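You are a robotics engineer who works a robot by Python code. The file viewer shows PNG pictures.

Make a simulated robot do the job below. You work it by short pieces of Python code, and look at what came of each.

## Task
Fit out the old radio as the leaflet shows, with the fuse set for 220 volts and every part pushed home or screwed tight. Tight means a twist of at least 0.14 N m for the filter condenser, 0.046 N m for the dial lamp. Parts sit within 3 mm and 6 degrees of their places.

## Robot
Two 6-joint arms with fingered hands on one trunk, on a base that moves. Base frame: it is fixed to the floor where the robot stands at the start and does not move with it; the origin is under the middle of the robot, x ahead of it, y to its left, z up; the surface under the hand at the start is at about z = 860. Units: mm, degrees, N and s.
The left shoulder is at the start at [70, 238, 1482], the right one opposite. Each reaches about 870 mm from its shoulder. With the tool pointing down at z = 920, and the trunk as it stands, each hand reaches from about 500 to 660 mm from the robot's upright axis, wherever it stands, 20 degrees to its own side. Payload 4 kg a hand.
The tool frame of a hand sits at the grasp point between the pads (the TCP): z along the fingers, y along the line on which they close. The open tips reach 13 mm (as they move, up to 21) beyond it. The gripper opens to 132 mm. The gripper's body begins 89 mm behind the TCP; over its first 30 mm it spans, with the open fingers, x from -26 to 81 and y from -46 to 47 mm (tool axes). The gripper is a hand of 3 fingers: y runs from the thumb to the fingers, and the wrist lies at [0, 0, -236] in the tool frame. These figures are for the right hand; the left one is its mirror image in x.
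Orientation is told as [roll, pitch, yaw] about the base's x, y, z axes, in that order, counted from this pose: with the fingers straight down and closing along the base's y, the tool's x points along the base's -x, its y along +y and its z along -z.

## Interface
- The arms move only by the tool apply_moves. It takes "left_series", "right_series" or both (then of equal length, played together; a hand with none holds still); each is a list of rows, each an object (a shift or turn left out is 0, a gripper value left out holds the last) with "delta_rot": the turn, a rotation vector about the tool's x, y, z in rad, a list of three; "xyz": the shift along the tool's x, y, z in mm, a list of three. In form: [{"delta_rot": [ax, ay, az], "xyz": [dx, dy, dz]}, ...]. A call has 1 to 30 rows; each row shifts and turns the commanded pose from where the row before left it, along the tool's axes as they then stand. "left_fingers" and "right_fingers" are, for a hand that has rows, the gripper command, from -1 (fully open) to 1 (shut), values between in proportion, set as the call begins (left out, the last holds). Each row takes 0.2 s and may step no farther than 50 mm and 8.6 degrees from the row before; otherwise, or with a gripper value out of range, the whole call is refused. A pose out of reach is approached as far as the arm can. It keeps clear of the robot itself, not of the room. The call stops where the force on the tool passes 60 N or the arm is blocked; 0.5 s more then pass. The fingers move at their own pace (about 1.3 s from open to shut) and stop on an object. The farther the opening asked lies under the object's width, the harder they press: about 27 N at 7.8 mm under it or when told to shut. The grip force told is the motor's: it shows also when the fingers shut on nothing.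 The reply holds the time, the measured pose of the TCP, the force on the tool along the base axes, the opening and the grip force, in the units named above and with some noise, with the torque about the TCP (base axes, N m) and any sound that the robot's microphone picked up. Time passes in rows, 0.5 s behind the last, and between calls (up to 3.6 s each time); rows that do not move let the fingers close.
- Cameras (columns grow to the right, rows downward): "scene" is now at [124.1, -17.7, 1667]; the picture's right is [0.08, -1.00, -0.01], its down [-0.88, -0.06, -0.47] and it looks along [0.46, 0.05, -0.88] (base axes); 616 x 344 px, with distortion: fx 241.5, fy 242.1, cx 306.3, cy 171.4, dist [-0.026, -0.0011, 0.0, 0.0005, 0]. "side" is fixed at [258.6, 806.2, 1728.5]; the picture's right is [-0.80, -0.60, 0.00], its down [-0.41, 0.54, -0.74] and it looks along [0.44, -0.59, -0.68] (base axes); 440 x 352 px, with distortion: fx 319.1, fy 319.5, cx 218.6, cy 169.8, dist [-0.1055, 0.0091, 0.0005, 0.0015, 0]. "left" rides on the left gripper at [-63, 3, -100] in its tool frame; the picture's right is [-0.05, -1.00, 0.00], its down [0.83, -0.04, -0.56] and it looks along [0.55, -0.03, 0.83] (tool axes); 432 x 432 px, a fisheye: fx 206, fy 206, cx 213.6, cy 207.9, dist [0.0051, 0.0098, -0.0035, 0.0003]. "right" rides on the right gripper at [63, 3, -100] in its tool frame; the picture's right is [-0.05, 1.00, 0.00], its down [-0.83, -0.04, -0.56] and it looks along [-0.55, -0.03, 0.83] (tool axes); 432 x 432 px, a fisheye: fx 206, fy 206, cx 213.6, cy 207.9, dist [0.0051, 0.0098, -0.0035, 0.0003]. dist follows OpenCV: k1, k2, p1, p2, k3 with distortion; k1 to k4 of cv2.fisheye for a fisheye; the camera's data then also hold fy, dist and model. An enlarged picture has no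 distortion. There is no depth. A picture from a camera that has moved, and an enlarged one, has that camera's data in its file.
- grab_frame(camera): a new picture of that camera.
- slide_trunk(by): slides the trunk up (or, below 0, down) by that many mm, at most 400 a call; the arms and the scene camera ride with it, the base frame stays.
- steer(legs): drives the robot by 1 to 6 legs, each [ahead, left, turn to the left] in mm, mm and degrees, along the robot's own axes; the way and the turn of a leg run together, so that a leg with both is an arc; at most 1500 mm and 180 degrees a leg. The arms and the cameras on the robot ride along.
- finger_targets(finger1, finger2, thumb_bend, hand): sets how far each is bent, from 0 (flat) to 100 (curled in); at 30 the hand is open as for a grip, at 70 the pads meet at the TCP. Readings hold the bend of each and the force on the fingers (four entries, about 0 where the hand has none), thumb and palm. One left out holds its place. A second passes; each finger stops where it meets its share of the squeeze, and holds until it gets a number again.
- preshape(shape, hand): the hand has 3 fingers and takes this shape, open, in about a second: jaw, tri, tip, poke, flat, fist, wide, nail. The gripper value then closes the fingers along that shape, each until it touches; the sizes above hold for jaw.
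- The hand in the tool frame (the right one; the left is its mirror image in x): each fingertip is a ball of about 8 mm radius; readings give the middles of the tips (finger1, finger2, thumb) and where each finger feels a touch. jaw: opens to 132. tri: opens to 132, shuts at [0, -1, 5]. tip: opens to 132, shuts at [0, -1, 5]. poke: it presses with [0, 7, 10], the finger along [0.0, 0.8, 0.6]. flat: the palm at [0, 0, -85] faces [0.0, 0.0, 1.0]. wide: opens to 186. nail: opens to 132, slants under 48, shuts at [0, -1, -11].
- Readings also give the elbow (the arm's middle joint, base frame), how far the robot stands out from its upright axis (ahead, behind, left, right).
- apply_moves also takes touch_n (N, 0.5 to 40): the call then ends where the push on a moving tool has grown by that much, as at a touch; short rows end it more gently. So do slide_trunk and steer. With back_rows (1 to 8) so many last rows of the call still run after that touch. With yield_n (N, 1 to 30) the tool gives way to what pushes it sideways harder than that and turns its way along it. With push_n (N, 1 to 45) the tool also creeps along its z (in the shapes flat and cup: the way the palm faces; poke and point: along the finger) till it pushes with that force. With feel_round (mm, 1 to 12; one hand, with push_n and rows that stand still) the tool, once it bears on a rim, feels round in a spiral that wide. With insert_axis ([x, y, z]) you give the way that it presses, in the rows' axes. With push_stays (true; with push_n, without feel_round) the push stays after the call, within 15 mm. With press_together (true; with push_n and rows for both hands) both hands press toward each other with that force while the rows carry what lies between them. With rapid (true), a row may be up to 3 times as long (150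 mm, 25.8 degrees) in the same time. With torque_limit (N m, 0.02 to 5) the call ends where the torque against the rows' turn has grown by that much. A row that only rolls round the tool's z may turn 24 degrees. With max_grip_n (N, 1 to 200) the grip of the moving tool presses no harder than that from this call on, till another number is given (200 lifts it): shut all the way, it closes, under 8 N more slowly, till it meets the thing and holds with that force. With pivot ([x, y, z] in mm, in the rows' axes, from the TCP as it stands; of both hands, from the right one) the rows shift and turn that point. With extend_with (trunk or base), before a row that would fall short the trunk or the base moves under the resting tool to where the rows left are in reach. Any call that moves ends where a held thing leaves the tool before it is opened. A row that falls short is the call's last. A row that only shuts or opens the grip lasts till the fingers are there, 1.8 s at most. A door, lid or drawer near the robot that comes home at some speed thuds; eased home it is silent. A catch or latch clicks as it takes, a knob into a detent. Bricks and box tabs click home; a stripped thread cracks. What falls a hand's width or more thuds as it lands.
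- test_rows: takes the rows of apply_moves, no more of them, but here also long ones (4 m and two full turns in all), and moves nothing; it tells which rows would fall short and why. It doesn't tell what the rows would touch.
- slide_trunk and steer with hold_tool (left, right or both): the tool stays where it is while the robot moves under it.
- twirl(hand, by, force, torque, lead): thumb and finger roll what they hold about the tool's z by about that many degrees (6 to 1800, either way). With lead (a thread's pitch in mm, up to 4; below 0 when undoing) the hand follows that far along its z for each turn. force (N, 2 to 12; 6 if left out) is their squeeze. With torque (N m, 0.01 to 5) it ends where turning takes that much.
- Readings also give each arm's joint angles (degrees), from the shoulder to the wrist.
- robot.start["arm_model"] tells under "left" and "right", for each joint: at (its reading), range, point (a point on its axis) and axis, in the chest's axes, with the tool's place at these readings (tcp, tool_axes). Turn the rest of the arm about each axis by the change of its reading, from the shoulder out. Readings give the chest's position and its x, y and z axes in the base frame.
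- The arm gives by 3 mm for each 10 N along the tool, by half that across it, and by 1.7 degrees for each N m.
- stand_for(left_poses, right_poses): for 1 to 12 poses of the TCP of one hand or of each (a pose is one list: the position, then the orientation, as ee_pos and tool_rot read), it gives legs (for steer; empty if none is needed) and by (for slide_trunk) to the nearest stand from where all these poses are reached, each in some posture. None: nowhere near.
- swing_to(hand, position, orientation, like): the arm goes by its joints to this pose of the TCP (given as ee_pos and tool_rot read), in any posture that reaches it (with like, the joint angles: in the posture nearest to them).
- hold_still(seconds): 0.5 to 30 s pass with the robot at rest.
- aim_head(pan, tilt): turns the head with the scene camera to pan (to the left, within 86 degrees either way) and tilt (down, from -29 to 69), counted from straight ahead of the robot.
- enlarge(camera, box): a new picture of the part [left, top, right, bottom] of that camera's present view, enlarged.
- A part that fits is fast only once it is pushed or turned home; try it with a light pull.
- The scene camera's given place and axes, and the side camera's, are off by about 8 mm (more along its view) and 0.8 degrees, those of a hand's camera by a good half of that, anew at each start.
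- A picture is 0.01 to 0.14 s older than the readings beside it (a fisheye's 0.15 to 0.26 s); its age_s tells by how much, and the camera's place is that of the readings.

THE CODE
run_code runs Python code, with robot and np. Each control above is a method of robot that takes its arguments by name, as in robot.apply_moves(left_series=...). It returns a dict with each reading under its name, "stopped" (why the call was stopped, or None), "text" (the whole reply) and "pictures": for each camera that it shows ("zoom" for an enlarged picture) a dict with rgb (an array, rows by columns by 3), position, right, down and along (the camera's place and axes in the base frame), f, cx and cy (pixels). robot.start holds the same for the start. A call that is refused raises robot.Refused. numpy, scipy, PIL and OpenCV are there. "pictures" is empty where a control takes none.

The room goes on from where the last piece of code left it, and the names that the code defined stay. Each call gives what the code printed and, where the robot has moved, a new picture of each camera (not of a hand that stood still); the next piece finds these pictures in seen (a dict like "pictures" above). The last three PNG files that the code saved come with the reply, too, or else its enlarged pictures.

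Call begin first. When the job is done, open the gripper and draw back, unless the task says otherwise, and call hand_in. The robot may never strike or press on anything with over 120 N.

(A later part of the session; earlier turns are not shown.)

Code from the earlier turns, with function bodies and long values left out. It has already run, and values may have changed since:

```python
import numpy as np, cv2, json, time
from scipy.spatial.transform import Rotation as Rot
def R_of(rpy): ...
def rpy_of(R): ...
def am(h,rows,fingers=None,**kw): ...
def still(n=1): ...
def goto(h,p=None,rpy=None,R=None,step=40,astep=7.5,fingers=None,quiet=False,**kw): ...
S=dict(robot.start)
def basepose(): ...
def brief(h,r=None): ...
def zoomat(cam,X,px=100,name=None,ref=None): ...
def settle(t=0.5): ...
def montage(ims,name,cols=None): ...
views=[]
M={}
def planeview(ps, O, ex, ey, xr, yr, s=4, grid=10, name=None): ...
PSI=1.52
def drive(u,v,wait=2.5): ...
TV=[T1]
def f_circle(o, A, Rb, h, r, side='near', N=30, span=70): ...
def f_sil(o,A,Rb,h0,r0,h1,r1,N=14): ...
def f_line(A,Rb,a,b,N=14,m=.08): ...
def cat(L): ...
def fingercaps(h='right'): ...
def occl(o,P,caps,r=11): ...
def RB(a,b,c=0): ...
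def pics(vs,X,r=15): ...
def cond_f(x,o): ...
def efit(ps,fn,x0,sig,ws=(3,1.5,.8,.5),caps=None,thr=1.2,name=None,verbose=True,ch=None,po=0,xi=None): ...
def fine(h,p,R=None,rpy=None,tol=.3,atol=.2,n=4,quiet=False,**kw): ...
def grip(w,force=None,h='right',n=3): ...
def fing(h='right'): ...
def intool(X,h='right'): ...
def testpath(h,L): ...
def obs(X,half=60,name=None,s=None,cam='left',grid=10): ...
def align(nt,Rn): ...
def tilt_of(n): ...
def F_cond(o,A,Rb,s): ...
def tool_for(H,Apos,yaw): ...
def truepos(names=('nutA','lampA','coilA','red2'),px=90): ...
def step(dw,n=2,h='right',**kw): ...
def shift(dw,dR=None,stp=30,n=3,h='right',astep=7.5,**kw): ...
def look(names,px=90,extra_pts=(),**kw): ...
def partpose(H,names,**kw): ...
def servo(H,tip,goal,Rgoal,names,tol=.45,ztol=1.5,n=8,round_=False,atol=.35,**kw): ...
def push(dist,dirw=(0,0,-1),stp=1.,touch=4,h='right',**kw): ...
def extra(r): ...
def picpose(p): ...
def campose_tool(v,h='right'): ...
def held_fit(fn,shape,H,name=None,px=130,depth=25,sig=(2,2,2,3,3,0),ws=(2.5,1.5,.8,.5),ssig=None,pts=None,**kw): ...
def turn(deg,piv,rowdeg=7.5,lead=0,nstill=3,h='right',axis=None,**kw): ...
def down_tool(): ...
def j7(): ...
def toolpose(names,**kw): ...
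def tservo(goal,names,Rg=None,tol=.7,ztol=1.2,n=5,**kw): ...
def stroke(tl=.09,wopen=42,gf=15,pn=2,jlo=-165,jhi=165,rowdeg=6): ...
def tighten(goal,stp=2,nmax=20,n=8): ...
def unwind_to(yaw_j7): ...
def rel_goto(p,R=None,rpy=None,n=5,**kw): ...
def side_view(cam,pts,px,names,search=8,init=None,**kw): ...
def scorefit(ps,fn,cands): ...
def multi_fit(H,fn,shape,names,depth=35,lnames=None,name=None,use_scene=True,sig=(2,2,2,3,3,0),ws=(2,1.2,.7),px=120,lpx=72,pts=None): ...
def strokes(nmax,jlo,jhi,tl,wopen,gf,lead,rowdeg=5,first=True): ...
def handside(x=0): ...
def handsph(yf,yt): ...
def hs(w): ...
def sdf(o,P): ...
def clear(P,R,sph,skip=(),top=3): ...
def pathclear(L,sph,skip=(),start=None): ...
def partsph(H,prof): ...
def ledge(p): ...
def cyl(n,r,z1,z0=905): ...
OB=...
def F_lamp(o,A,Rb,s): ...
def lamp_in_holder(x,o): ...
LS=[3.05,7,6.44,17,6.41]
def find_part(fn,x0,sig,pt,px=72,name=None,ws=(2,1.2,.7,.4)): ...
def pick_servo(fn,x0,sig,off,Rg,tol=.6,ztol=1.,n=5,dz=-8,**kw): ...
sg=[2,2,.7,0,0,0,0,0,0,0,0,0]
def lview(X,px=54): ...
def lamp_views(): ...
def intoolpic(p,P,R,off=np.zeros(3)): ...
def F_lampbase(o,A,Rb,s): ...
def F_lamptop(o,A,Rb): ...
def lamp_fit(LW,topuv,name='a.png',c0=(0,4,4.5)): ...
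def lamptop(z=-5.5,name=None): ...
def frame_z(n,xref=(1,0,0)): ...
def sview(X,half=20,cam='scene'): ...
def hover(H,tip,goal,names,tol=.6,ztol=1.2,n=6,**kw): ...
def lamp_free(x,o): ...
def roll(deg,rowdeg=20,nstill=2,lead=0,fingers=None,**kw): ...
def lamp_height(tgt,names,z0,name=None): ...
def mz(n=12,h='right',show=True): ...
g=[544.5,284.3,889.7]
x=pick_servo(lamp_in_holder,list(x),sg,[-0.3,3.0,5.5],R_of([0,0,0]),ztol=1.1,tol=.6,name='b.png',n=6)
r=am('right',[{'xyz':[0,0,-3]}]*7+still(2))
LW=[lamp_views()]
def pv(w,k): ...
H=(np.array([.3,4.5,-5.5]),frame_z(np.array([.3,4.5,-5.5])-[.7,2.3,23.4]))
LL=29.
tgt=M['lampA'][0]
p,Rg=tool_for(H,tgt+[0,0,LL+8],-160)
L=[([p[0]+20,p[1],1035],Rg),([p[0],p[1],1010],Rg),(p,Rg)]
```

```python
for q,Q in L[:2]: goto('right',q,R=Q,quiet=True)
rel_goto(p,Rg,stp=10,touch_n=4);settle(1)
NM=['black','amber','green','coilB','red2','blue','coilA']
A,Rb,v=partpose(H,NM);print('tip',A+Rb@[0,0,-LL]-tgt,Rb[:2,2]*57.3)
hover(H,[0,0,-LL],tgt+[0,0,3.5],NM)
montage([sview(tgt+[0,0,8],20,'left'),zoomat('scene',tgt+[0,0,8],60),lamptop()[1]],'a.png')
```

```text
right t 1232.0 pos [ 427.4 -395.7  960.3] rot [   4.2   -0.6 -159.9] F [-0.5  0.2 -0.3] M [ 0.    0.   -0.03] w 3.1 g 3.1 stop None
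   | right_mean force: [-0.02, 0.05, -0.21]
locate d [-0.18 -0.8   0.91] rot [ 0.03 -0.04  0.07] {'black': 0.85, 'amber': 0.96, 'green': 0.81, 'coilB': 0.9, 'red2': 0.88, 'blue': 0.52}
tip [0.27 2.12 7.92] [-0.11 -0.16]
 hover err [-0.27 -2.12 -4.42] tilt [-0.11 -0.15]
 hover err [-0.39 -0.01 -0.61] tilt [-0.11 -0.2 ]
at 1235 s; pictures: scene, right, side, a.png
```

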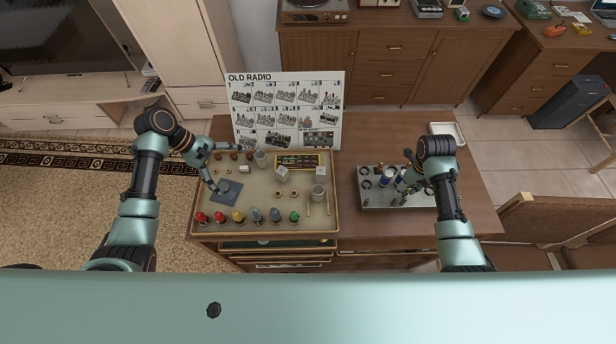

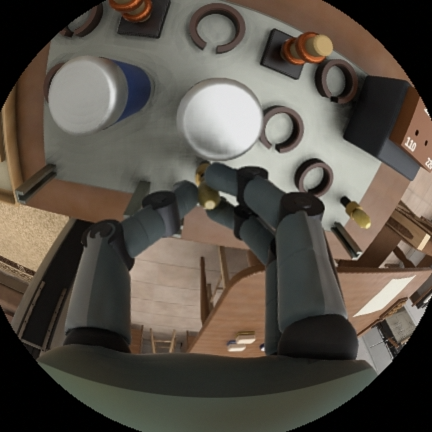

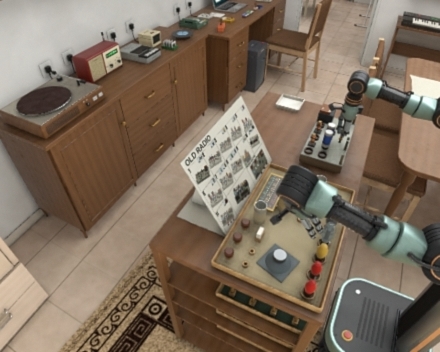

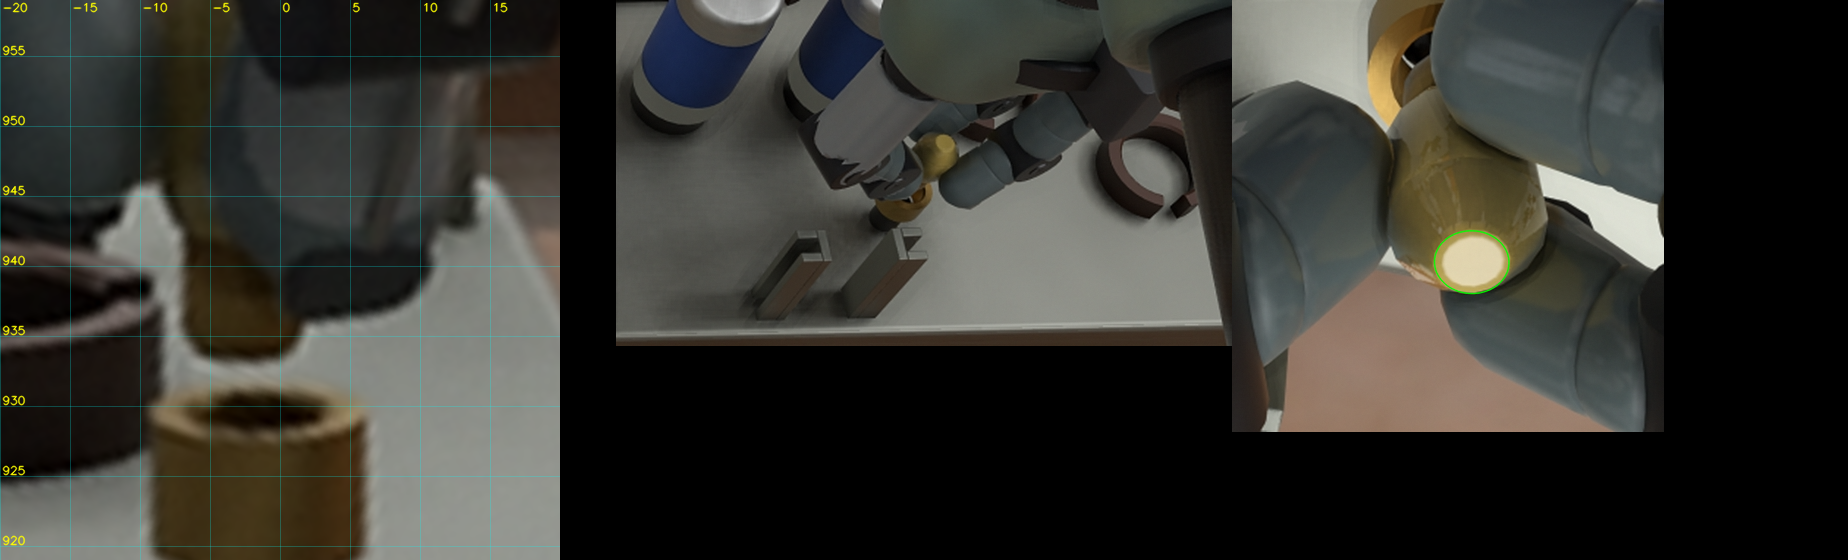

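```python
hover(H,[0,0,-LL],tgt+[-.8,0,2.5],NM)
i1=sview(tgt+[0,0,8],20,'left')
push(9,stp=.7,touch=2.2)
A,Rb,v=partpose(H,NM);print('tip',A+Rb@[0,0,-LL]-tgt);fing()
montage([i1,sview(tgt+[0,0,8],20,'left'),lamptop()[1]],'a.png')
```

```text
hover err [-1.19 -0.01 -1.61] tilt [-0.1  -0.19]
 hover err [-1.22  0.84 -1.14] tilt [-0.05 -0.18]
 hover err [ 0.38 -0.5  -0.17] tilt [-0.11 -0.18]
 hover err [ 0.32  0.31 -0.63] tilt [-0.07 -0.17]
right t 1241.8 pos [ 426.1 -398.5  950.4] rot [   4.1   -0.6 -159.9] F [ 0.9  1.6 -2.7] M [-0.02 -0.02  0.03] w 2.9 g 3.2 stop stopped in row 10 (right hand): the force on the tool changed by as much as was asked; the commanded pose now lies on the row's line, as far along as the tool got
   | stopped in row 10 (right hand): the force on the tool changed by as much as was asked; the commanded pose now lies on the row's line, as far along as the tool got
locate d [ 1.19 -0.57  1.52] rot [-0.06  0.01  0.  ] {'black': 0.79, 'amber': 0.94, 'green': 0.73, 'coilB': 0.9}
tip [-0.89 -0.12 -3.17]
tip w 2.9 bend [70.0, 70.0, 69.0] tips [[12.5, 9.2, 5.6], [-12.2, 6.7, 4.9], [0.3, -10.5, 4.0]] ff [2.5, 1.7, 0.1, 0.0, 2.7, 0.1] g 3.2
at 1242 s; pictures: scene, right, side, a.png
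```

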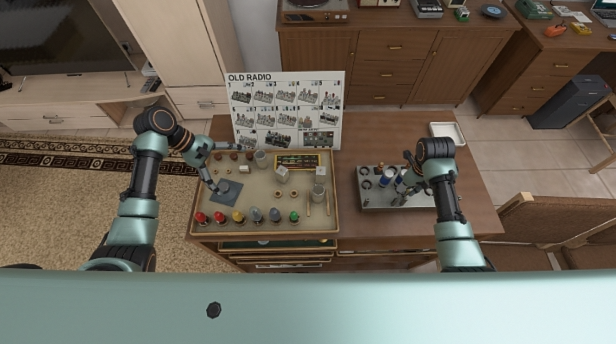

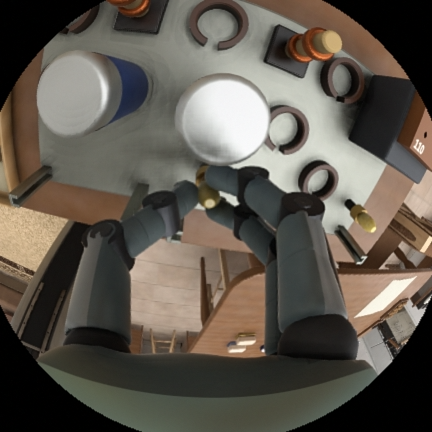

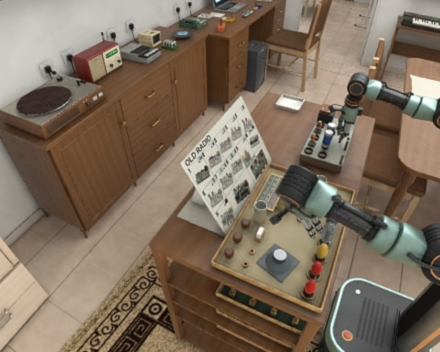

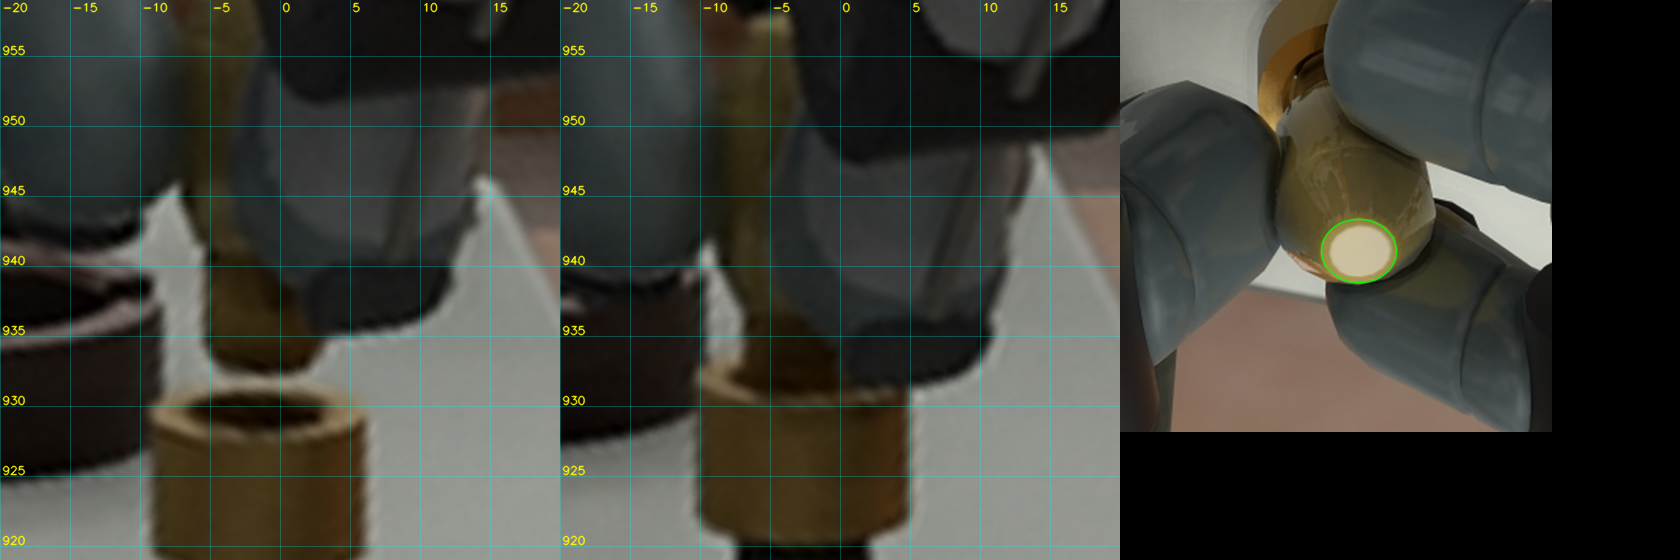

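```python
piv=H[0]-H[1][:,2]*24
r=turn(30,piv,rowdeg=3,axis=down_tool(),push_n=1.2,torque_limit=0.06);fing()
grip(18,n=5);brief('right')
shift([0,0,26],stp=6,n=1,touch_n=3)
print(pathclear([(tgt+[0,0,44],[0,0,-159]),(tgt+[0,0,14],[0,0,-159]),(tgt+[0,0,14],[0,0,-204])],handsph(17.5,18.5),skip=['lampA']))
rel_goto(tgt+[0,0,44],rpy=[0,0,-159],touch_n=3);settle(.5)
NM=['black','amber','green','coilB','red2']
tservo(tgt+[0,0,42],NM,ztol=3,tol=.7)
zt=lamp_height(tgt,NM,25,'b.png')
shift([0,0,-25],stp=5,n=4,touch_n=3);brief('right')
tservo(tgt+[0,0,17],NM,n=4,tol=.7,ztol=1)
jl=j7();print(jl)
res=strokes(6,jl,jl+45,.035,18,5,1.8,rowdeg=4,first=False)
if res is None:
    grip(18,n=3);roll(jl-j7(),touch_n=4);settle(.5);zt=lamp_height(tgt,NM,zt-1,'c.png')
```

```text
right t 1244.6 pos [ 427.1 -398.2  949.4] rot [  4.2  -0.6 170.3] F [ 0.8  1.2 -0.3] M [ 0.01 -0.01 -0.01] w 3.7 g 3.0 stop None
   | right_mean force: [0.48, 0.52, 1.24]
tip w 3.7 bend [70.0, 71.0, 68.0] tips [[12.5, 9.2, 5.6], [-12.2, 6.7, 4.9], [0.3, -10.5, 4.0]] ff [2.7, 2.4, 0.1, 0.0, 3.1, 0.0] g 3.0
right t 1246.3 pos [ 427.3 -398.4  948.9] rot [  4.2  -0.6 170.3] F [ 0.   0.1 -0.7] M [ 0.01 -0.02 -0.04] w 18.5 g 0.1 stop None
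[('post3', 7.0), ('condA', 7.2), ('post2', 9.7)]
right t 1250.0 pos [ 428.4 -400.6  976. ] rot [   0.    -0.3 -159.2] F [0.6 0.4 0.4] M [-0.01 -0.01  0.  ] w 18.5 g 0.0 stop None
   | right_mean force: [-0.22, 0.05, 0.05]
 tservo [ 0.99 -0.73 -4.44] [ 0.31 -0.29  0.  ]
 tservo [ 0.21  1.06 -0.06] [0.2  0.13 0.  ]
 tservo [0.23 0.62 0.29] [-0.38  0.09  0.  ]
 tservo [ 0.24 -0.46 -0.22] [0.04 0.07 0.  ]
lamp top [-0.    0.01 26.55] tcp [-0.25  0.45 42.22]
right t 1256.4 pos [ 428.7 -400.7  946.3] rot [  -0.1    0.1 -158.9] F [ 0.4 -1.3 -0.4] M [-0.03 -0.01  0.04] w 18.5 g 0.1 stop None
 tservo [-0.08 -1.04  0.77] [0.08 0.05 0.  ]
 tservo [-0.15 -0.45  0.07] [0.06 0.06 0.  ]
68.6
0 tot 45 z 946.5 F [-1.1  2.7 -0.4] Mz 0.01 w 2.5 
1 tot 90 z 946.7 F [-2.5  0.2  0.9] Mz 0.01 w 3.1 
2 tot 136 z 948.3 F [-2.7  1.9  0.4] Mz -0.05 w 3.4 
3 tot 181 z 947.9 F [-0.2  1.6  0.2] Mz 0.05 w 4.5 
4 tot 226 z 947.1 F [-1.1  2.  -0.3] Mz 0.02 w 3.5 
5 tot 271 z 947.4 F [-1.8  2.  -0.2] Mz 0.03 w 2.3 
lamp top [ 0.01 -0.04 24.2 ] tcp [ 0.82 -0.43 17.26]
at 1310 s; pictures: scene, right, side, b.png, c.png
```

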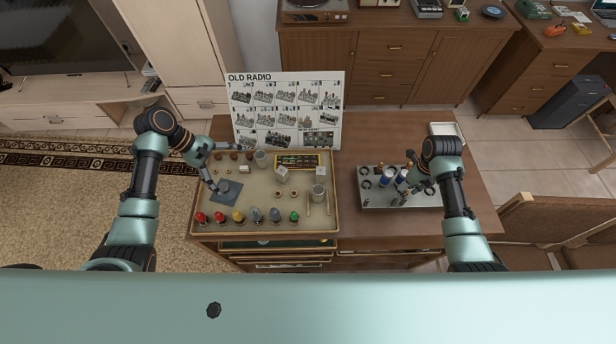

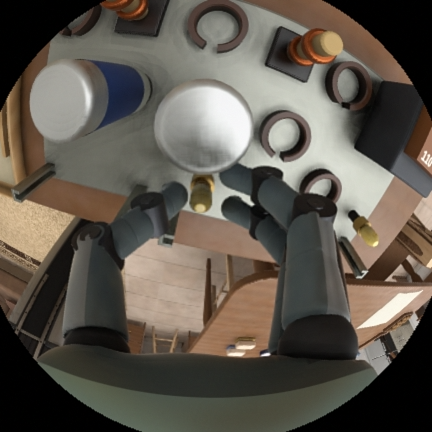

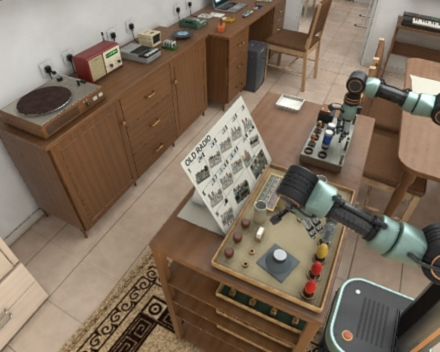

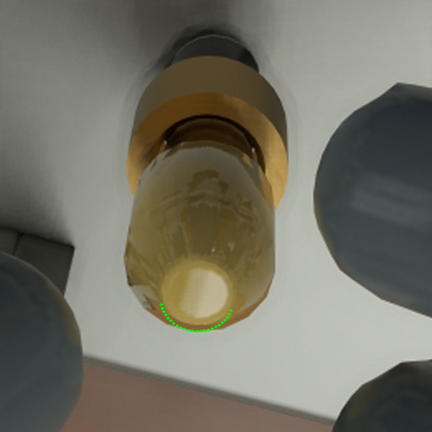

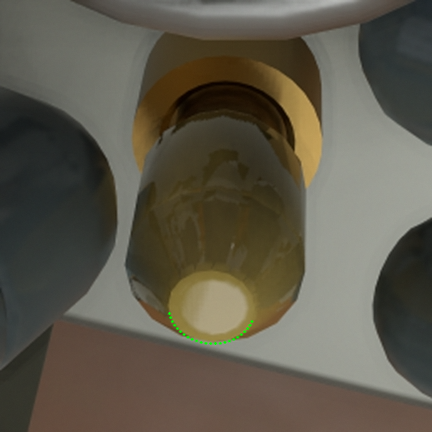

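```python
for k in range(9):
    res=strokes(3,jl,jl+45,.035,18,5,1.8,rowdeg=4,first=False)
    if res: break
    grip(18,n=3);roll(jl-j7(),touch_n=4);settle(.5);z0=zt;zt=lamp_height(tgt,NM,zt-.3,'c.png')
    if z0-zt<.2 and zt<21: break
    if k%2==1: tservo(tgt+[0,0,16.5 if zt>22 else 15],NM,n=3,tol=.7,ztol=1)
print(res)
```

```text
0 tot 45 z 947.5 F [-1.4 -0.4  0.1] Mz -0.01 w 6.0 
1 tot 90 z 946.6 F [-0.9  1.1 -0.3] Mz 0.04 w 4.4 
2 tot 136 z 947.6 F [-2.7  2.   0.6] Mz 0.02 w 3.8 
lamp top [ 0.01 -0.05 23.63] tcp [ 0.2   0.06 16.73]
0 tot 45 z 946.6 F [-2.8  1.9  0.9] Mz 0.02 w 2.5 
1 tot 90 z 946.5 F [-0.7  2.9 -0.1] Mz -0.01 w 3.7 
2 tot 135 z 947.8 F [-0.3  3.1 -0.5] Mz 0.01 w 3.1 
lamp top [ 0.01 -0.05 22.88] tcp [ 1.04 -0.42 17.24]
 tservo [-1.03  0.42 -0.73] [ 0.12 -0.14  0.  ]
 tservo [-0.02  0.21 -0.12] [ 0.09 -0.16  0.  ]
0 tot 45 z 946.7 F [-1.   1.3 -0.2] Mz -0.01 w 5.3 
1 tot 89 z 945.6 F [-1.4  2.1  0.2] Mz 0.05 w 3.2 
2 tot 134 z 947.4 F [-0.2  3.7  0.2] Mz 0.01 w 3.0 
lamp top [ 0.   -0.01 22.41] tcp [-0.29 -0.29 17.44]
0 tot 44 z 947.0 F [-0.2 -0.4  0.5] Mz 0.01 w 2.4 
1 tot 89 z 946.7 F [-0.5  1.8  0.7] Mz 0.0 w 3.8 
2 tot 134 z 946.4 F [-0.8 -0.6  0.3] Mz 0.02 w 2.7 
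lamp top [ 0.01 -0.03 21.77] tcp [-0.27  0.6  16.57]
 tservo [ 0.27 -0.6  -1.57] [-0.18 -0.13 -0.  ]
 tservo [ 0.31  0.22 -1.08] [ 0.23 -0.17  0.  ]
 tservo [ 0.21 -0.11  0.07] [0.17 0.31 0.  ]
0 tot 46 z 944.4 F [-1.1  0.7 -0.4] Mz -0.02 w 2.8 
1 tot 91 z 944.5 F [ 0.3  0.5 -0.8] Mz -0.03 w 3.7 
2 tot 136 z 944.4 F [-0.8  0.2  0.4] Mz 0.03 w 4.5 
lamp top [ 0.01 -0.02 21.32] tcp [-0.39 -0.3  15.57]
0 tot 45 z 944.6 F [-0.8  0.7  0.1] Mz 0.0 w 3.7 
1 tot 90 z 944.6 F [-3.   2.2  0. ] Mz 0.01 w 4.5 
2 tot 135 z 945.5 F [-0.7  2.3  0.6] Mz 0.01 w 4.5 
lamp top [ 0.01 -0.05 20.78] tcp [-0.39  0.55 15.79]
 tservo [ 0.39 -0.55 -0.78] [0.1  0.06 0.  ]
0 tot 46 z 944.2 F [-1.3  1.4  1.1] Mz -0.01 w 4.0 
1 tot 91 z 944.4 F [ 0.4  2.8 -0.2] Mz 0.03 w 2.4 
2 tot 135 z 944.9 F [-0.6  2.5 -0.3] Mz 0.05 w 4.9 
lamp top [ 0.01 -0.04 20.46] tcp [ 0.34  0.03 15.77]
0 tot 45 z 944.7 F [0.4 3.4 1.8] Mz 0.05 w 2.9 
1 tot 90 z 945.3 F [-2.1  2.4 -0.9] Mz 0.06 w 2.2 
2 tot 135 z 945.4 F [-1.   1.   0.9] Mz 0.05 w 3.8 
lamp top [ 0.01 -0.04 20.41] tcp [-0.51 -0.66 15.34]
None
at 1532 s; pictures: scene, side, c.png
```

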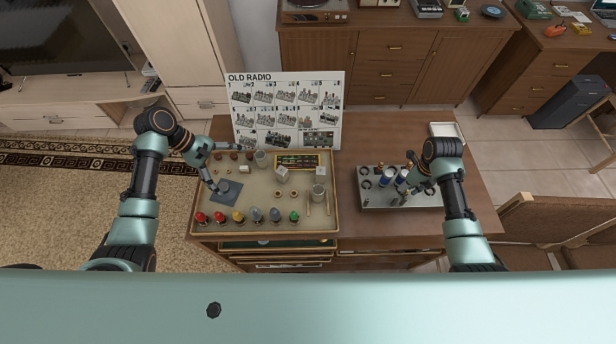

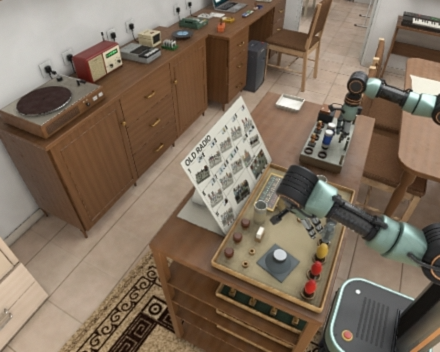

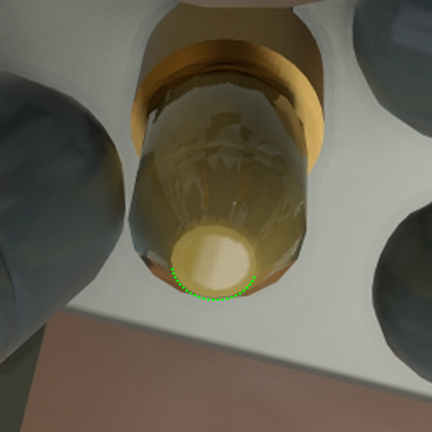

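```python
tservo(tgt+[0,0,15],NM,n=4,tol=.6,ztol=.9)
m0=mz(30)
grip(None,15,n=20);fing();mz(15)
for k in range(13):
    r=roll(3,rowdeg=1.5);extra(r) if 'crack' in r['text'] or 'sound' in r['text'] else None;m=mz(30)
    if m>.07: break
fing();lamptop(name='a.png');
```

```text
tservo [ 0.51  0.66 -0.34] [-0.17  0.24  0.  ]
 tservo [-0.19 -0.4  -0.17] [0.28 0.21 0.  ]
 tservo [-0.   -0.13 -0.72] [-0.22 -0.15 -0.  ]
 Mz 0.007 +- 0.004 F [ 0.2 -0.2  0.1] j7 68.3 ff [0.0, 0.0, 0.0, 0.0, 0.0, 0.1] tips y [17.1, 16.4, -17.8]
tip w 3.5 bend [73.0, 71.0, 67.0] tips [[11.7, 2.1, 2.8], [-11.4, 4.2, 5.2], [-0.1, -12.5, 4.1]] ff [4.1, 7.3, 0.0, 0.1, 12.6, 0.1] g 15.0
 Mz 0.001 +- 0.005 F [-1.3  2.1  0.2] j7 68.3 ff [4.2, 7.4, 0.1, 0.0, 12.6, 0.0] tips y [2.1, 4.2, -12.5]
 Mz 0.022 +- 0.003 F [-2.5  2.3 -0.2] j7 71.0 ff [4.3, 8.0, 0.0, 0.0, 13.1, 0.0] tips y [2.1, 4.2, -12.5]
 Mz 0.040 +- 0.003 F [-3.   2.8  0.2] j7 74.1 ff [4.5, 7.6, 0.0, 0.0, 12.7, 0.1] tips y [0.5, 4.2, -13.2]
 Mz 0.051 +- 0.004 F [-3.   2.5 -0.1] j7 77.2 ff [5.5, 8.1, 0.1, 0.0, 12.6, 0.0] tips y [1.1, 4.2, -13.2]
 Mz 0.060 +- 0.004 F [-2.8  2.1 -0. ] j7 80.0 ff [6.6, 8.7, 0.0, 0.1, 12.0, 0.0] tips y [1.6, 4.2, -13.3]
 Mz 0.053 +- 0.003 F [-1.1  2.8  0.2] j7 83.5 ff [8.3, 8.5, 0.1, 0.0, 12.5, 0.1] tips y [1.6, 3.7, -10.9]
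 Mz 0.065 +- 0.004 F [-2.9  2.5  0.1] j7 86.4 ff [7.8, 9.9, 0.0, 0.1, 12.5, 0.0] tips y [1.6, 3.7, -10.9]
 Mz 0.069 +- 0.003 F [-1.   2.4 -0. ] j7 89.0 ff [8.8, 9.1, 0.0, 0.1, 12.3, 0.0] tips y [1.6, 3.7, -10.9]
 Mz 0.076 +- 0.004 F [-0.9  2.9 -0.1] j7 92.1 ff [9.0, 8.9, 0.0, 0.0, 12.4, 0.0] tips y [0.2, 3.7, -10.9]
tip w 3.6 bend [74.0, 71.0, 67.0] tips [[12.0, 0.2, 1.9], [-12.0, 3.7, 5.2], [-0.4, -10.9, 3.1]] ff [9.0, 8.9, 0.0, 0.0, 12.4, 0.0] g 14.6
at 1692 s; pictures: scene, right, side, a.png
```

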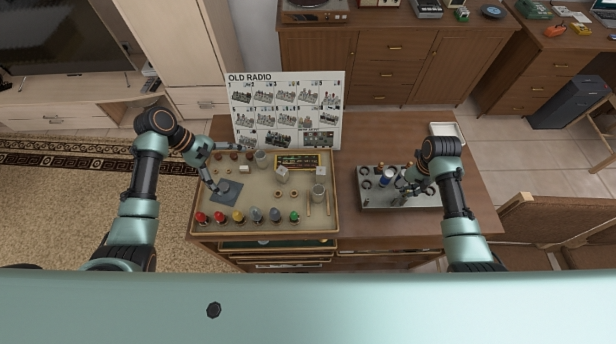

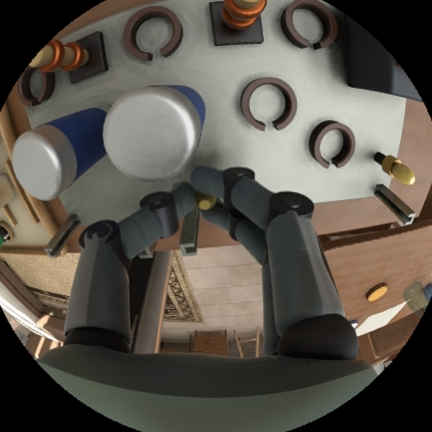

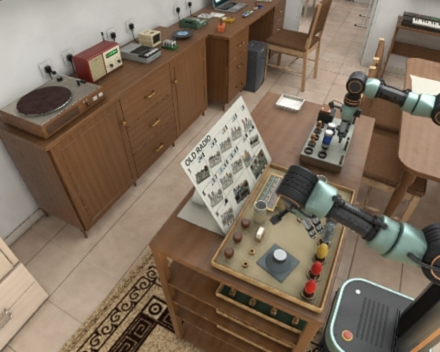

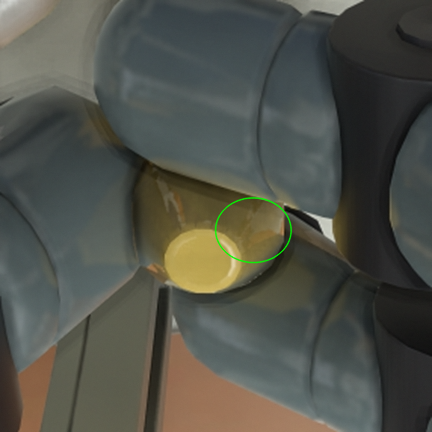

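```python
grip(19,n=4);shift([0,0,32],stp=8,n=1,touch_n=4)
OB['lampA']=cyl('lampA',7.8,951.5);del OB['t_lamp2']
goto('right',[432,-400,1025],quiet=True);grip(60,n=1)
goto('right',[500,-380,1030],[0,0,-180],quiet=True);settle(1)
NM=['coilA','coilB','red1','red2','amber','black','blue','f110','f0']
CV=[]
v,d=look(NM,px=70,extra_pts=[M['coilA'][0]-[0,0,48],M['coilB'][0]-[0,0,48]]);CV.append(v)
goto('right',[560,-380,1025],[0,0,-180],quiet=True);settle(1)
v,d=look(NM,px=70,extra_pts=[M['coilA'][0]-[0,0,48],M['coilB'][0]-[0,0,48]]);CV.append(v)
montage([CV[0][-2],CV[0][-1],CV[1][-2],CV[1][-1]],'a.png',4)
obs(M['coilA'][0]-[0,0,30],35,'b.png',grid=5);
```

```text
locate d [-1.27  0.93  0.14] rot [-0.09  0.03  0.05] {'coilA': 0.98, 'coilB': 0.69, 'red1': 0.9, 'red2': 0.71, 'amber': 0.9, 'black': 0.65, 'blue': 0.85, 'f110': 1.0, 'f0': 1.0}
locate d [-1.04  0.49 -0.44] rot [-0.1  -0.04 -0.03] {'coilA': 0.5, 'coilB': 0.29, 'red1': 0.77, 'red2': 0.88, 'amber': 0.58, 'black': 0.33, 'blue': 0.42, 'f110': 1.0, 'f0': 1.0}
at 1702 s; pictures: scene, right, side, a.png, b.png
```

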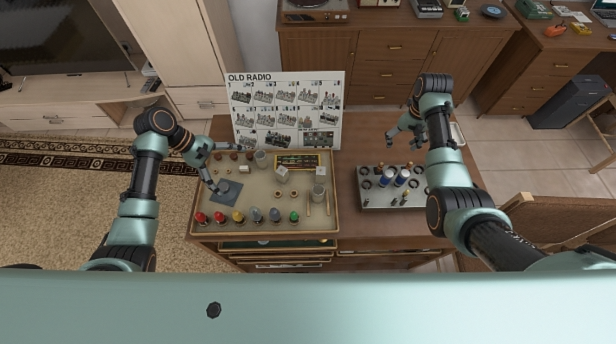

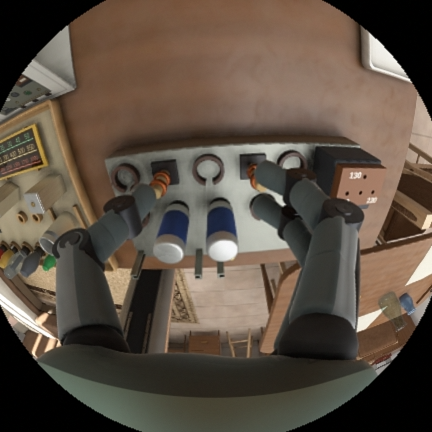

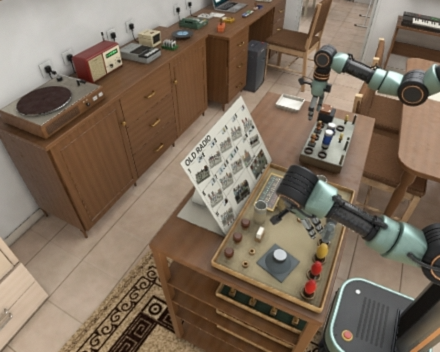

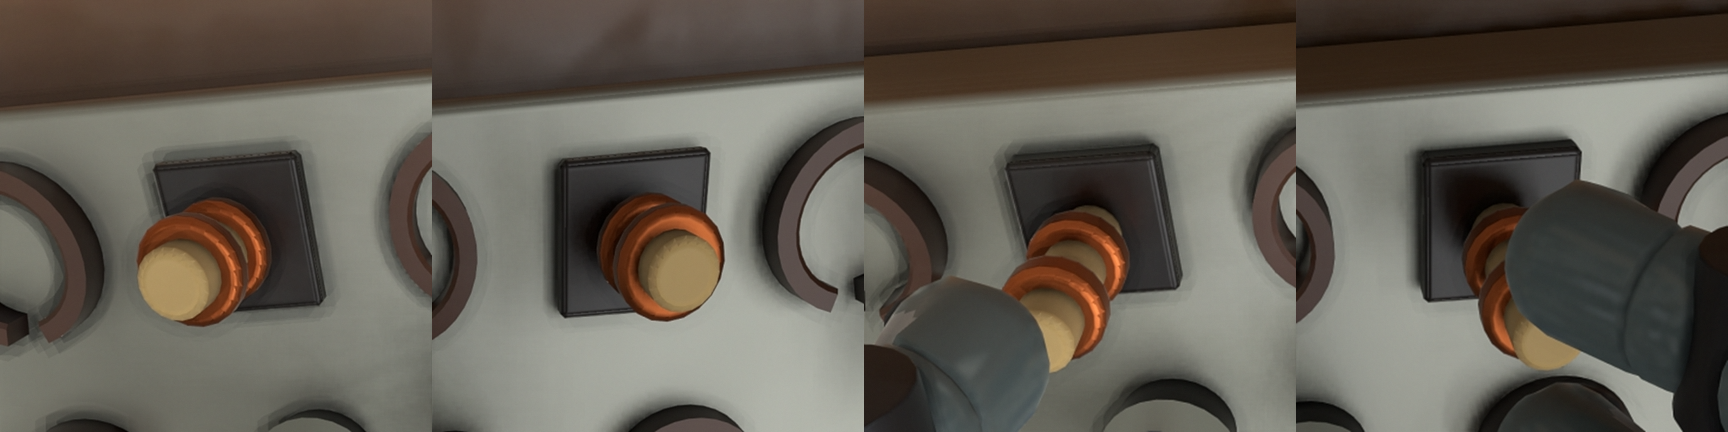

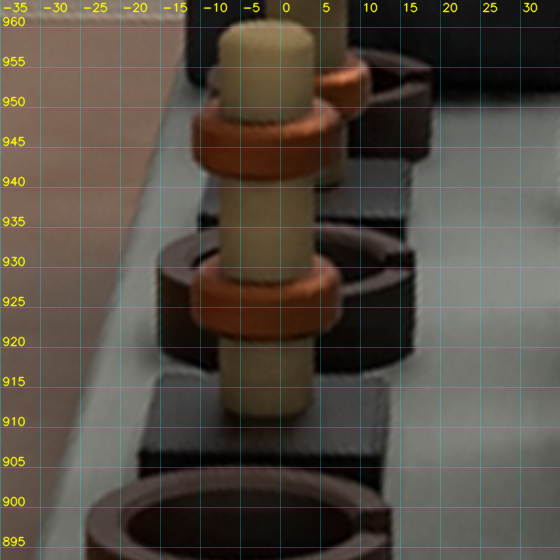

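```python
def box_edges(o,A,Rb,lo,hi,N=10,m=.12,skip=()):
    """visible edges of a box lo..hi in the body frame"""
    lo=np.array(lo,float);hi=np.array(hi,float);ob=Rb.T@(o-A);L=[]
    for ax in range(3):
        j,k=[i for i in range(3) if i!=ax]
        for sj in(0,1):
            for sk in(0,1):
                if (ax,sj,sk) in skip: continue
                a=lo.copy();b=hi.copy()
                a[j]=b[j]=(hi if sj else lo)[j];a[k]=b[k]=(hi if sk else lo)[k]
                vj=ob[j]>hi[j] if sj else ob[j]<lo[j];vk=ob[k]>hi[k] if sk else ob[k]<lo[k]
                P,T=f_line(A,Rb,a,b,N,m)
                if not(vj or vk): P=P*0+o-np.array([0,0,-1e4])+np.random.RandomState(0).rand(N,3)  # hidden: far out of view
                L.append((P,T))
    return cat(L)
def F_can(o,A,Rb,s):
    a,L,rn,hn=s
    return cat([box_edges(o,A,Rb,[-a,-a,-L],[a,a,-.3]),f_circle(o,A,Rb,hn,rn,'all',N=16)])
def can_free(x,o): return F_can(o,x[:3],RB(x[3],x[4],x[5]),x[6:])
CP={}
for n,c,a in (('can1',[513.7,25.5],-31),('can2',[514.1,-113.3],-3)):
    ps=pics(TV[:3],c+[915])
    CP[n]=efit(ps,can_free,c+[933,0,0,a,16.3,67,3.7,2],[2,2,2,0,0,5,.5,3,.3,1],ws=(2,1.5,1,.6),po=.8,name='a.png' if n=='can1' else 'b.png')
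```

```text
efit [513.37  25.19 933.73   0.     0.   -31.35  16.76  65.08   4.11   1.4 ] sd [0.66 0.52 0.97 0.07 0.07 0.3  0.04 0.08] n 278 inl 0.88 ('off', [[-0.5, -0.0, 0.3], [0.4, 0.4, 0.2], [0.2, -0.4, -0.7]])
efit [ 513.53 -113.18  933.82    0.      0.     -3.6    16.58   66.52    4.16    1.23] sd [0.66 0.55 0.97 0.08 0.07 0.31 0.04 0.09] n 286 inl 0.77 ('off', [[-1.1, 0.6, 1.1], [0.1, 0.5, 0.4], [1.1, -1.1, -1.7]])
at 1702 s; pictures: a.png, b.png
```

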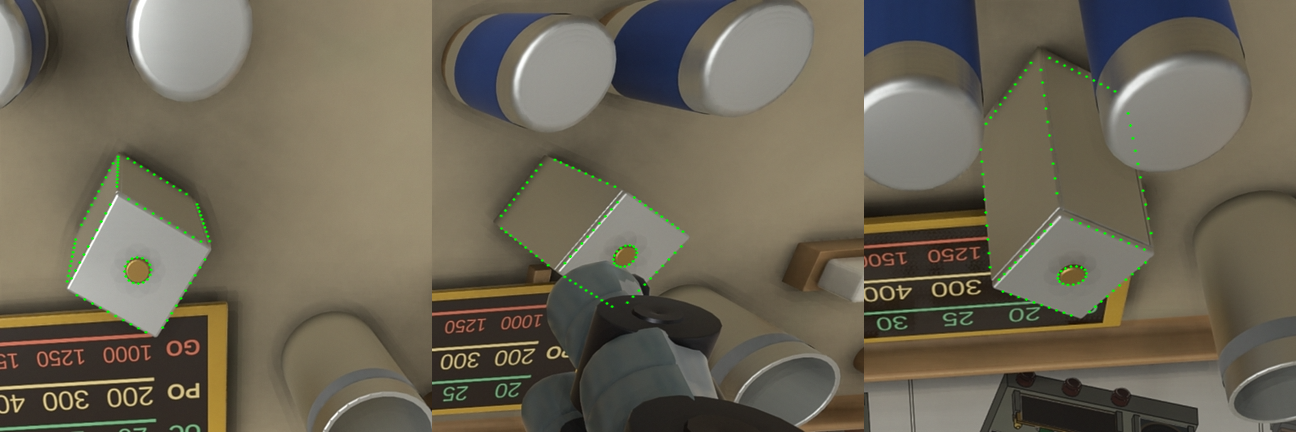

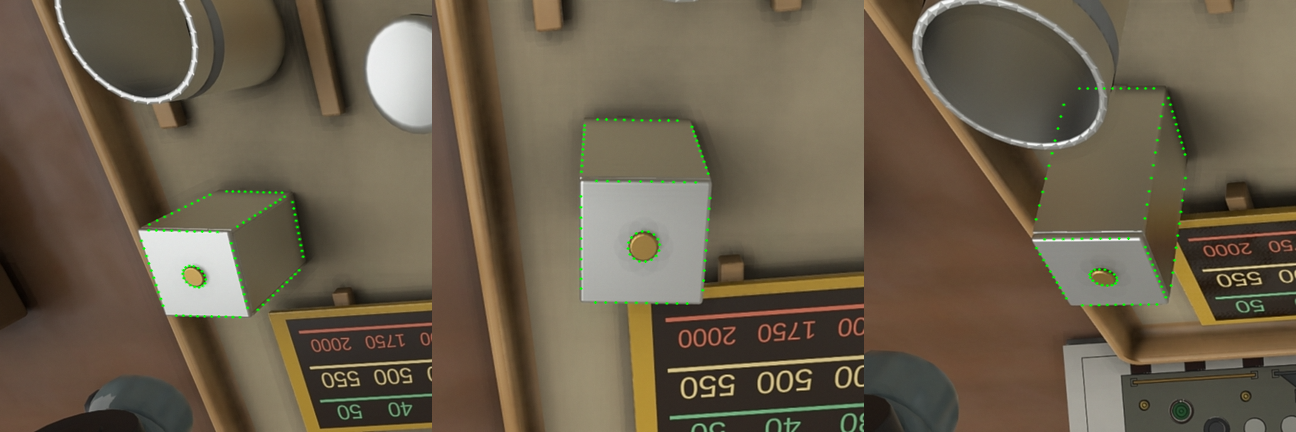

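```python
CS=[16.7,66.5,4.13,1.3]
def travel_pose(z=1065,yaw=0,vrel=-320,urel=555):
    b=basepose();goto('right',[b[0]+urel,b[1]+vrel,z],[0,0,yaw],quiet=True)
goto('right',[540,-380,1060],[0,0,-90],quiet=True);travel_pose()
drive(-45,200)
def approach_can(c,yaw,w=50):
    g=np.r_[c,924.5];L=[(g+[0,0,90],[0,0,yaw]),(g,[0,0,yaw])]
    print(testpath('right',L),pathclear(L,hs(w)))
    goto('right',*L[0],quiet=True);grip(w,n=1);rel_goto(g+[0,0,32],rpy=[0,0,yaw],stp=20)
    x,P,R=find_part(can_free,list(c)+[933.5,0,0,yaw]+CS,[2,2,1,0,0,3,0,0,0,0],np.r_[c,910],px=120,ws=(2.5,1.5,.8,.5))
    x=pick_servo(can_free,list(x),[2,2,1,0,0,3,0,0,0,0],[0,0,-22],R_of([0,0,x[5]]),ztol=3,dz=-22,px=120,name='a.png')
    return x
x=approach_can([513.5,-113.2],-3.5)
```

```text
base [-47.47 196.21  -0.1 ]
every row is in reach [('t_can2', 8.5), ('rimR', 31.5), ('t_dial', 40.3)]
right t 1717.5 pos [ 512.9 -113.1  957.3] rot [ 0.  -0.1 -3.3] F [-0.2  0.4 -0.7] M [ 0.03 -0.01  0.05] w 50.0 g 0.1 stop None
   | right_mean force: [-0.13, 0.17, 0.09]
efit [ 515.12 -113.46  932.11    0.      0.     -3.76   16.7    66.5     4.13    1.3 ] sd [0.06 0.03 0.16 0.14] n 85 inl 0.76 
efit [ 515.16 -113.4   932.14    0.      0.     -3.84   16.7    66.5     4.13    1.3 ] sd [0.05 0.03 0.12 0.12] n 80 inl 0.84 
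 pick err [ 1.03 -0.61 -3.6 ] [-0.   0.2 -0.4]
efit [ 514.46 -114.54  931.43    0.      0.     -3.87   16.7    66.5     4.13    1.3 ] sd [0.05 0.03 0.12 0.12] n 83 inl 0.77 
 pick err [-0.25 -0.02 -0.58] [-0.1 -0.   0.1]
at 1719 s; pictures: scene, right, left, side, a.png
```

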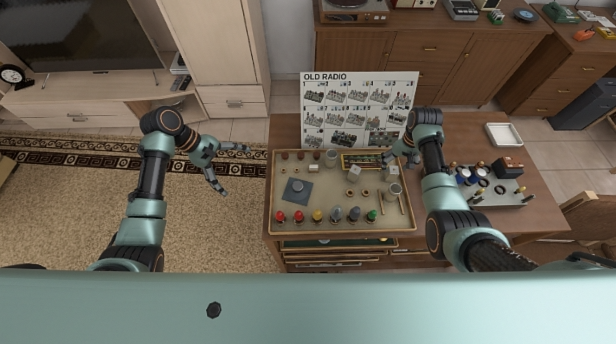

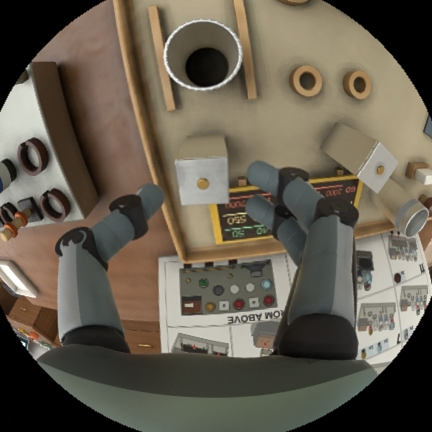

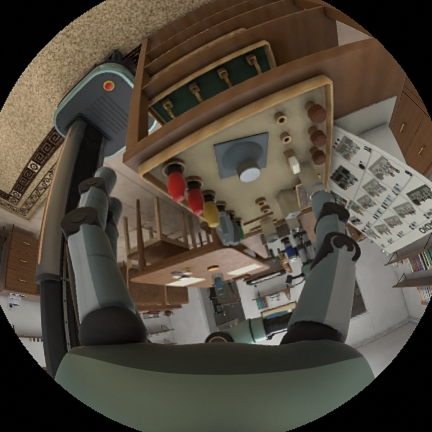

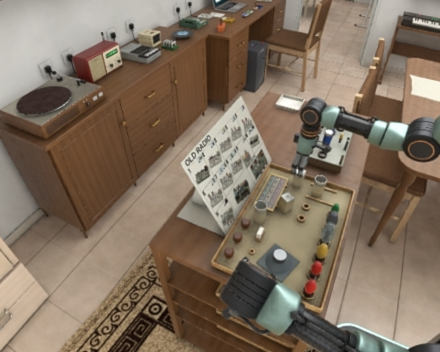

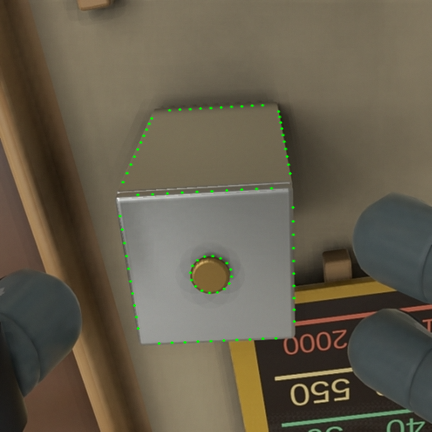

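```python
CS=[16.6,66.5,4.1,1.3]
def pick_can(x):
    shift([0,0,-31],stp=8,n=4,touch_n=3)
    x=pick_servo(can_free,list(x[:6])+CS,[2,2,1,0,0,3,0,0,0,0],[0,0,9],R_of([0,0,x[5]]),ztol=2,tol=.8,dz=-22,px=130,n=3)
    grip(None,14,n=14);brief('right');fing()
    r=am('right',[{'xyz':[0,0,-3]}]*5+still(2));brief('right');extra(r)
    R0_=R_of([0,0,x[5]]).T@RB(0,0,x[5])
    H=held_fit(F_can,CS,(np.array([0,0,-9.]),R0_),name='a.png',sig=(2,2,1,3,3,3),px=135)
    print(H[1]*57.3);return H
H=pick_can(x)
```

```text
efit [ 515.32 -113.27  932.78    0.      0.     -3.65   16.6    66.5     4.1     1.3 ] sd [0.05 0.02 0.09 0.11] n 86 inl 0.78 
 pick err [-0.8  -0.76  0.29] [-0.1  0.1 -0.1]
efit [ 515.24 -113.28  932.92    0.      0.     -3.6    16.6    66.5     4.1     1.3 ] sd [0.04 0.02 0.09 0.11] n 85 inl 0.79 
 pick err [-0.86 -0.65  0.43] [-0.   0.1 -0.1]
efit [ 514.63 -114.43  933.34    0.      0.     -3.7    16.6    66.5     4.1     1.3 ] sd [0.05 0.02 0.1  0.12] n 84 inl 0.8 
 pick err [ 0.16  0.27 -0.16] [-0.  -0.1 -0. ]
right t 1727.2 pos [ 512.9 -113.7  922.8] rot [-0.   0.2 -3.9] F [-0.4  0.6  0.2] M [-0.01  0.02  0.04] w 28.0 g 13.6 stop None
tip w 28.0 bend [61.0, 61.0, 61.0] tips [[11.6, 22.6, 5.2], [-11.6, 21.2, 5.0], [0.7, -23.7, 4.3]] ff [6.8, 6.8, 0.0, 0.1, 13.8, 0.0] g 13.6
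right t 1728.7 pos [ 512.5 -113.9  939. ] rot [-0.   0.2 -3.9] F [-0.1  0.   0.1] M [ 0.02 -0.02 -0.01] w 28.0 g 14.2 stop None
   | right_mean force: [-0.1, 0.21, -0.2]
efit [-0.03  1.08 -0.51 -0.72  0.36  0.37 16.6  66.5   4.1   1.3 ] sd [0.08 0.04 0.13 0.11 0.06 0.19] n 70 inl 0.84 
in hand [-0.03  1.08 -9.51] axis [ -0.36   0.72 -57.29]
[[-57.3    0.38  -0.36]
 [  0.37  57.29   0.72]
 [  0.37   0.72 -57.29]]
at 1729 s; pictures: scene, right, side, a.png
```

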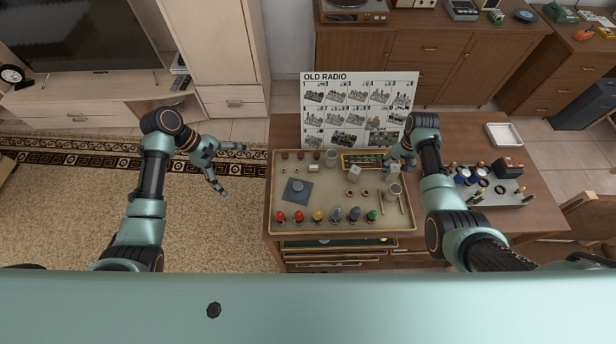

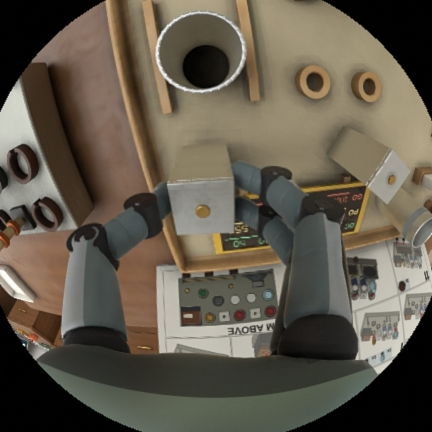

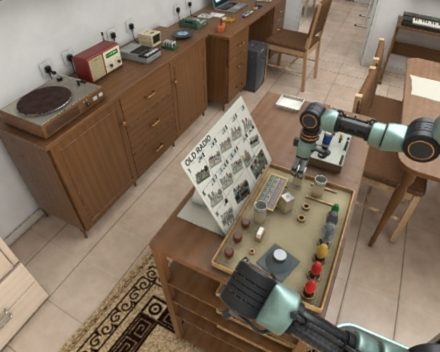

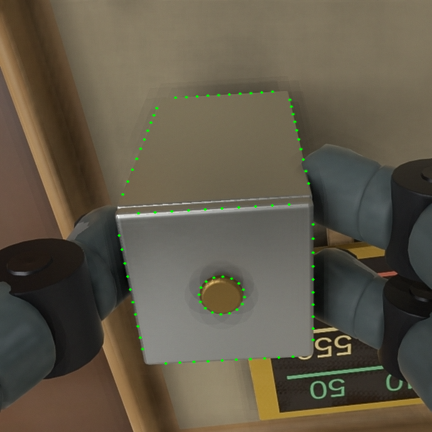

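```python
def base_f(x,o): return box_edges(o,x[:3],RB(0,0,x[3]),[-x[4],-x[4],-6],[x[4],x[4],-.5])
BASE={}
for n in('coilA','coilB'):
    c=M[n][0];ps=pics(CV+[views[0],views[4]],np.r_[c[:2],908])
    BASE[n]=efit(ps,base_f,[c[0],c[1],911,PSI,15],[1,1,0,1,.5],ws=(1,.7,.4),name='b.png');print(c)
del OB['t_can2']
goto('right',[513,-114,1000],quiet=True);travel_pose(1072)
drive(-45,-63)
def tool_for2(H,A,Rb):
    R=Rb@H[1].T;return np.array(A)-R@H[0],R
H=held_fit(F_can,CS,H,sig=(2,2,1,3,3,3),px=135)
tgt=np.r_[M['coilB'][0][:2],905];RG=RB(0,0,PSI)
p,Rg=tool_for2(H,tgt+[0,0,66.5+64],RG);print(p,rpy_of(Rg))
sph=np.vstack([handsph(22,24),partsph(H,[(-15,23.5),(-35,23.5),(-50,17)])])
L=[([p[0],p[1],1065],Rg),(p,Rg)];print(testpath('right',L+[(p-[0,0,66],Rg)]),pathclear(L+[(p-[0,0,64],Rg)],handsph(22,24)))
goto('right',L[0][0],R=Rg,quiet=True);rel_goto(p,Rg,stp=15,touch_n=4)
NM=['black','amber','green','red2','f110','f0','f130','coilA']
A,Rb,v=partpose(H,NM);print('bottom',A+Rb@[0,0,-66.5]-tgt,np.degrees(Rot.from_matrix(RG@Rb.T).as_rotvec()))
montage([obs(tgt+[0,0,60],50),zoomat('scene',tgt+[0,0,50],70)],'a.png')
```

```text
efit [ 527.42 -327.18  911.      1.18   14.66] sd [0.01 0.02 0.06 0.01] n 315 inl 0.73 
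[ 527.42 -327.38  958.39]
efit [ 530.05 -428.5   911.      0.96   14.95] sd [0.02 0.01 0.07 0.01] n 262 inl 0.72 
[ 530.09 -428.32  958.51]
base [-45.11 -61.94  -0.3 ]
efit [-0.05  0.01  0.03 -0.08 -0.01  0.02 16.6  66.5   4.1   1.3 ] sd [0.07 0.04 0.11 0.09 0.06 0.18] n 76 inl 0.84 
in hand [-0.08  1.09 -9.49] axis [ -0.35   0.8  -57.29]
[ 530.09 -429.27 1026.  ] [ 0.8  -0.35  1.12]
every row is in reach [('coilB', 6.3), ('condB', 15.5), ('s_amber', 31.6)]
right t 1740.1 pos [ 530.1 -427.7 1025.3] rot [ 0.7 -0.3  1.3] F [ 0.6 -0.4 -0.4] M [-0.02  0.01  0.  ] w 28.0 g 13.7 stop None
   | right_mean force: [-0.03, 0.06, -0.49]
locate d [-0.17  0.28  0.06] rot [0.1  0.06 0.05] {'black': 0.92, 'amber': 0.92, 'green': 0.88, 'red2': 0.9, 'f110': 1.0, 'f0': 1.0, 'f130': 1.0, 'coilA': 1.0}
bottom [-0.    0.61 65.  ] [-0.04 -0.07 -0.31]
at 1740 s; pictures: scene, right, left, side, b.png, a.png
```

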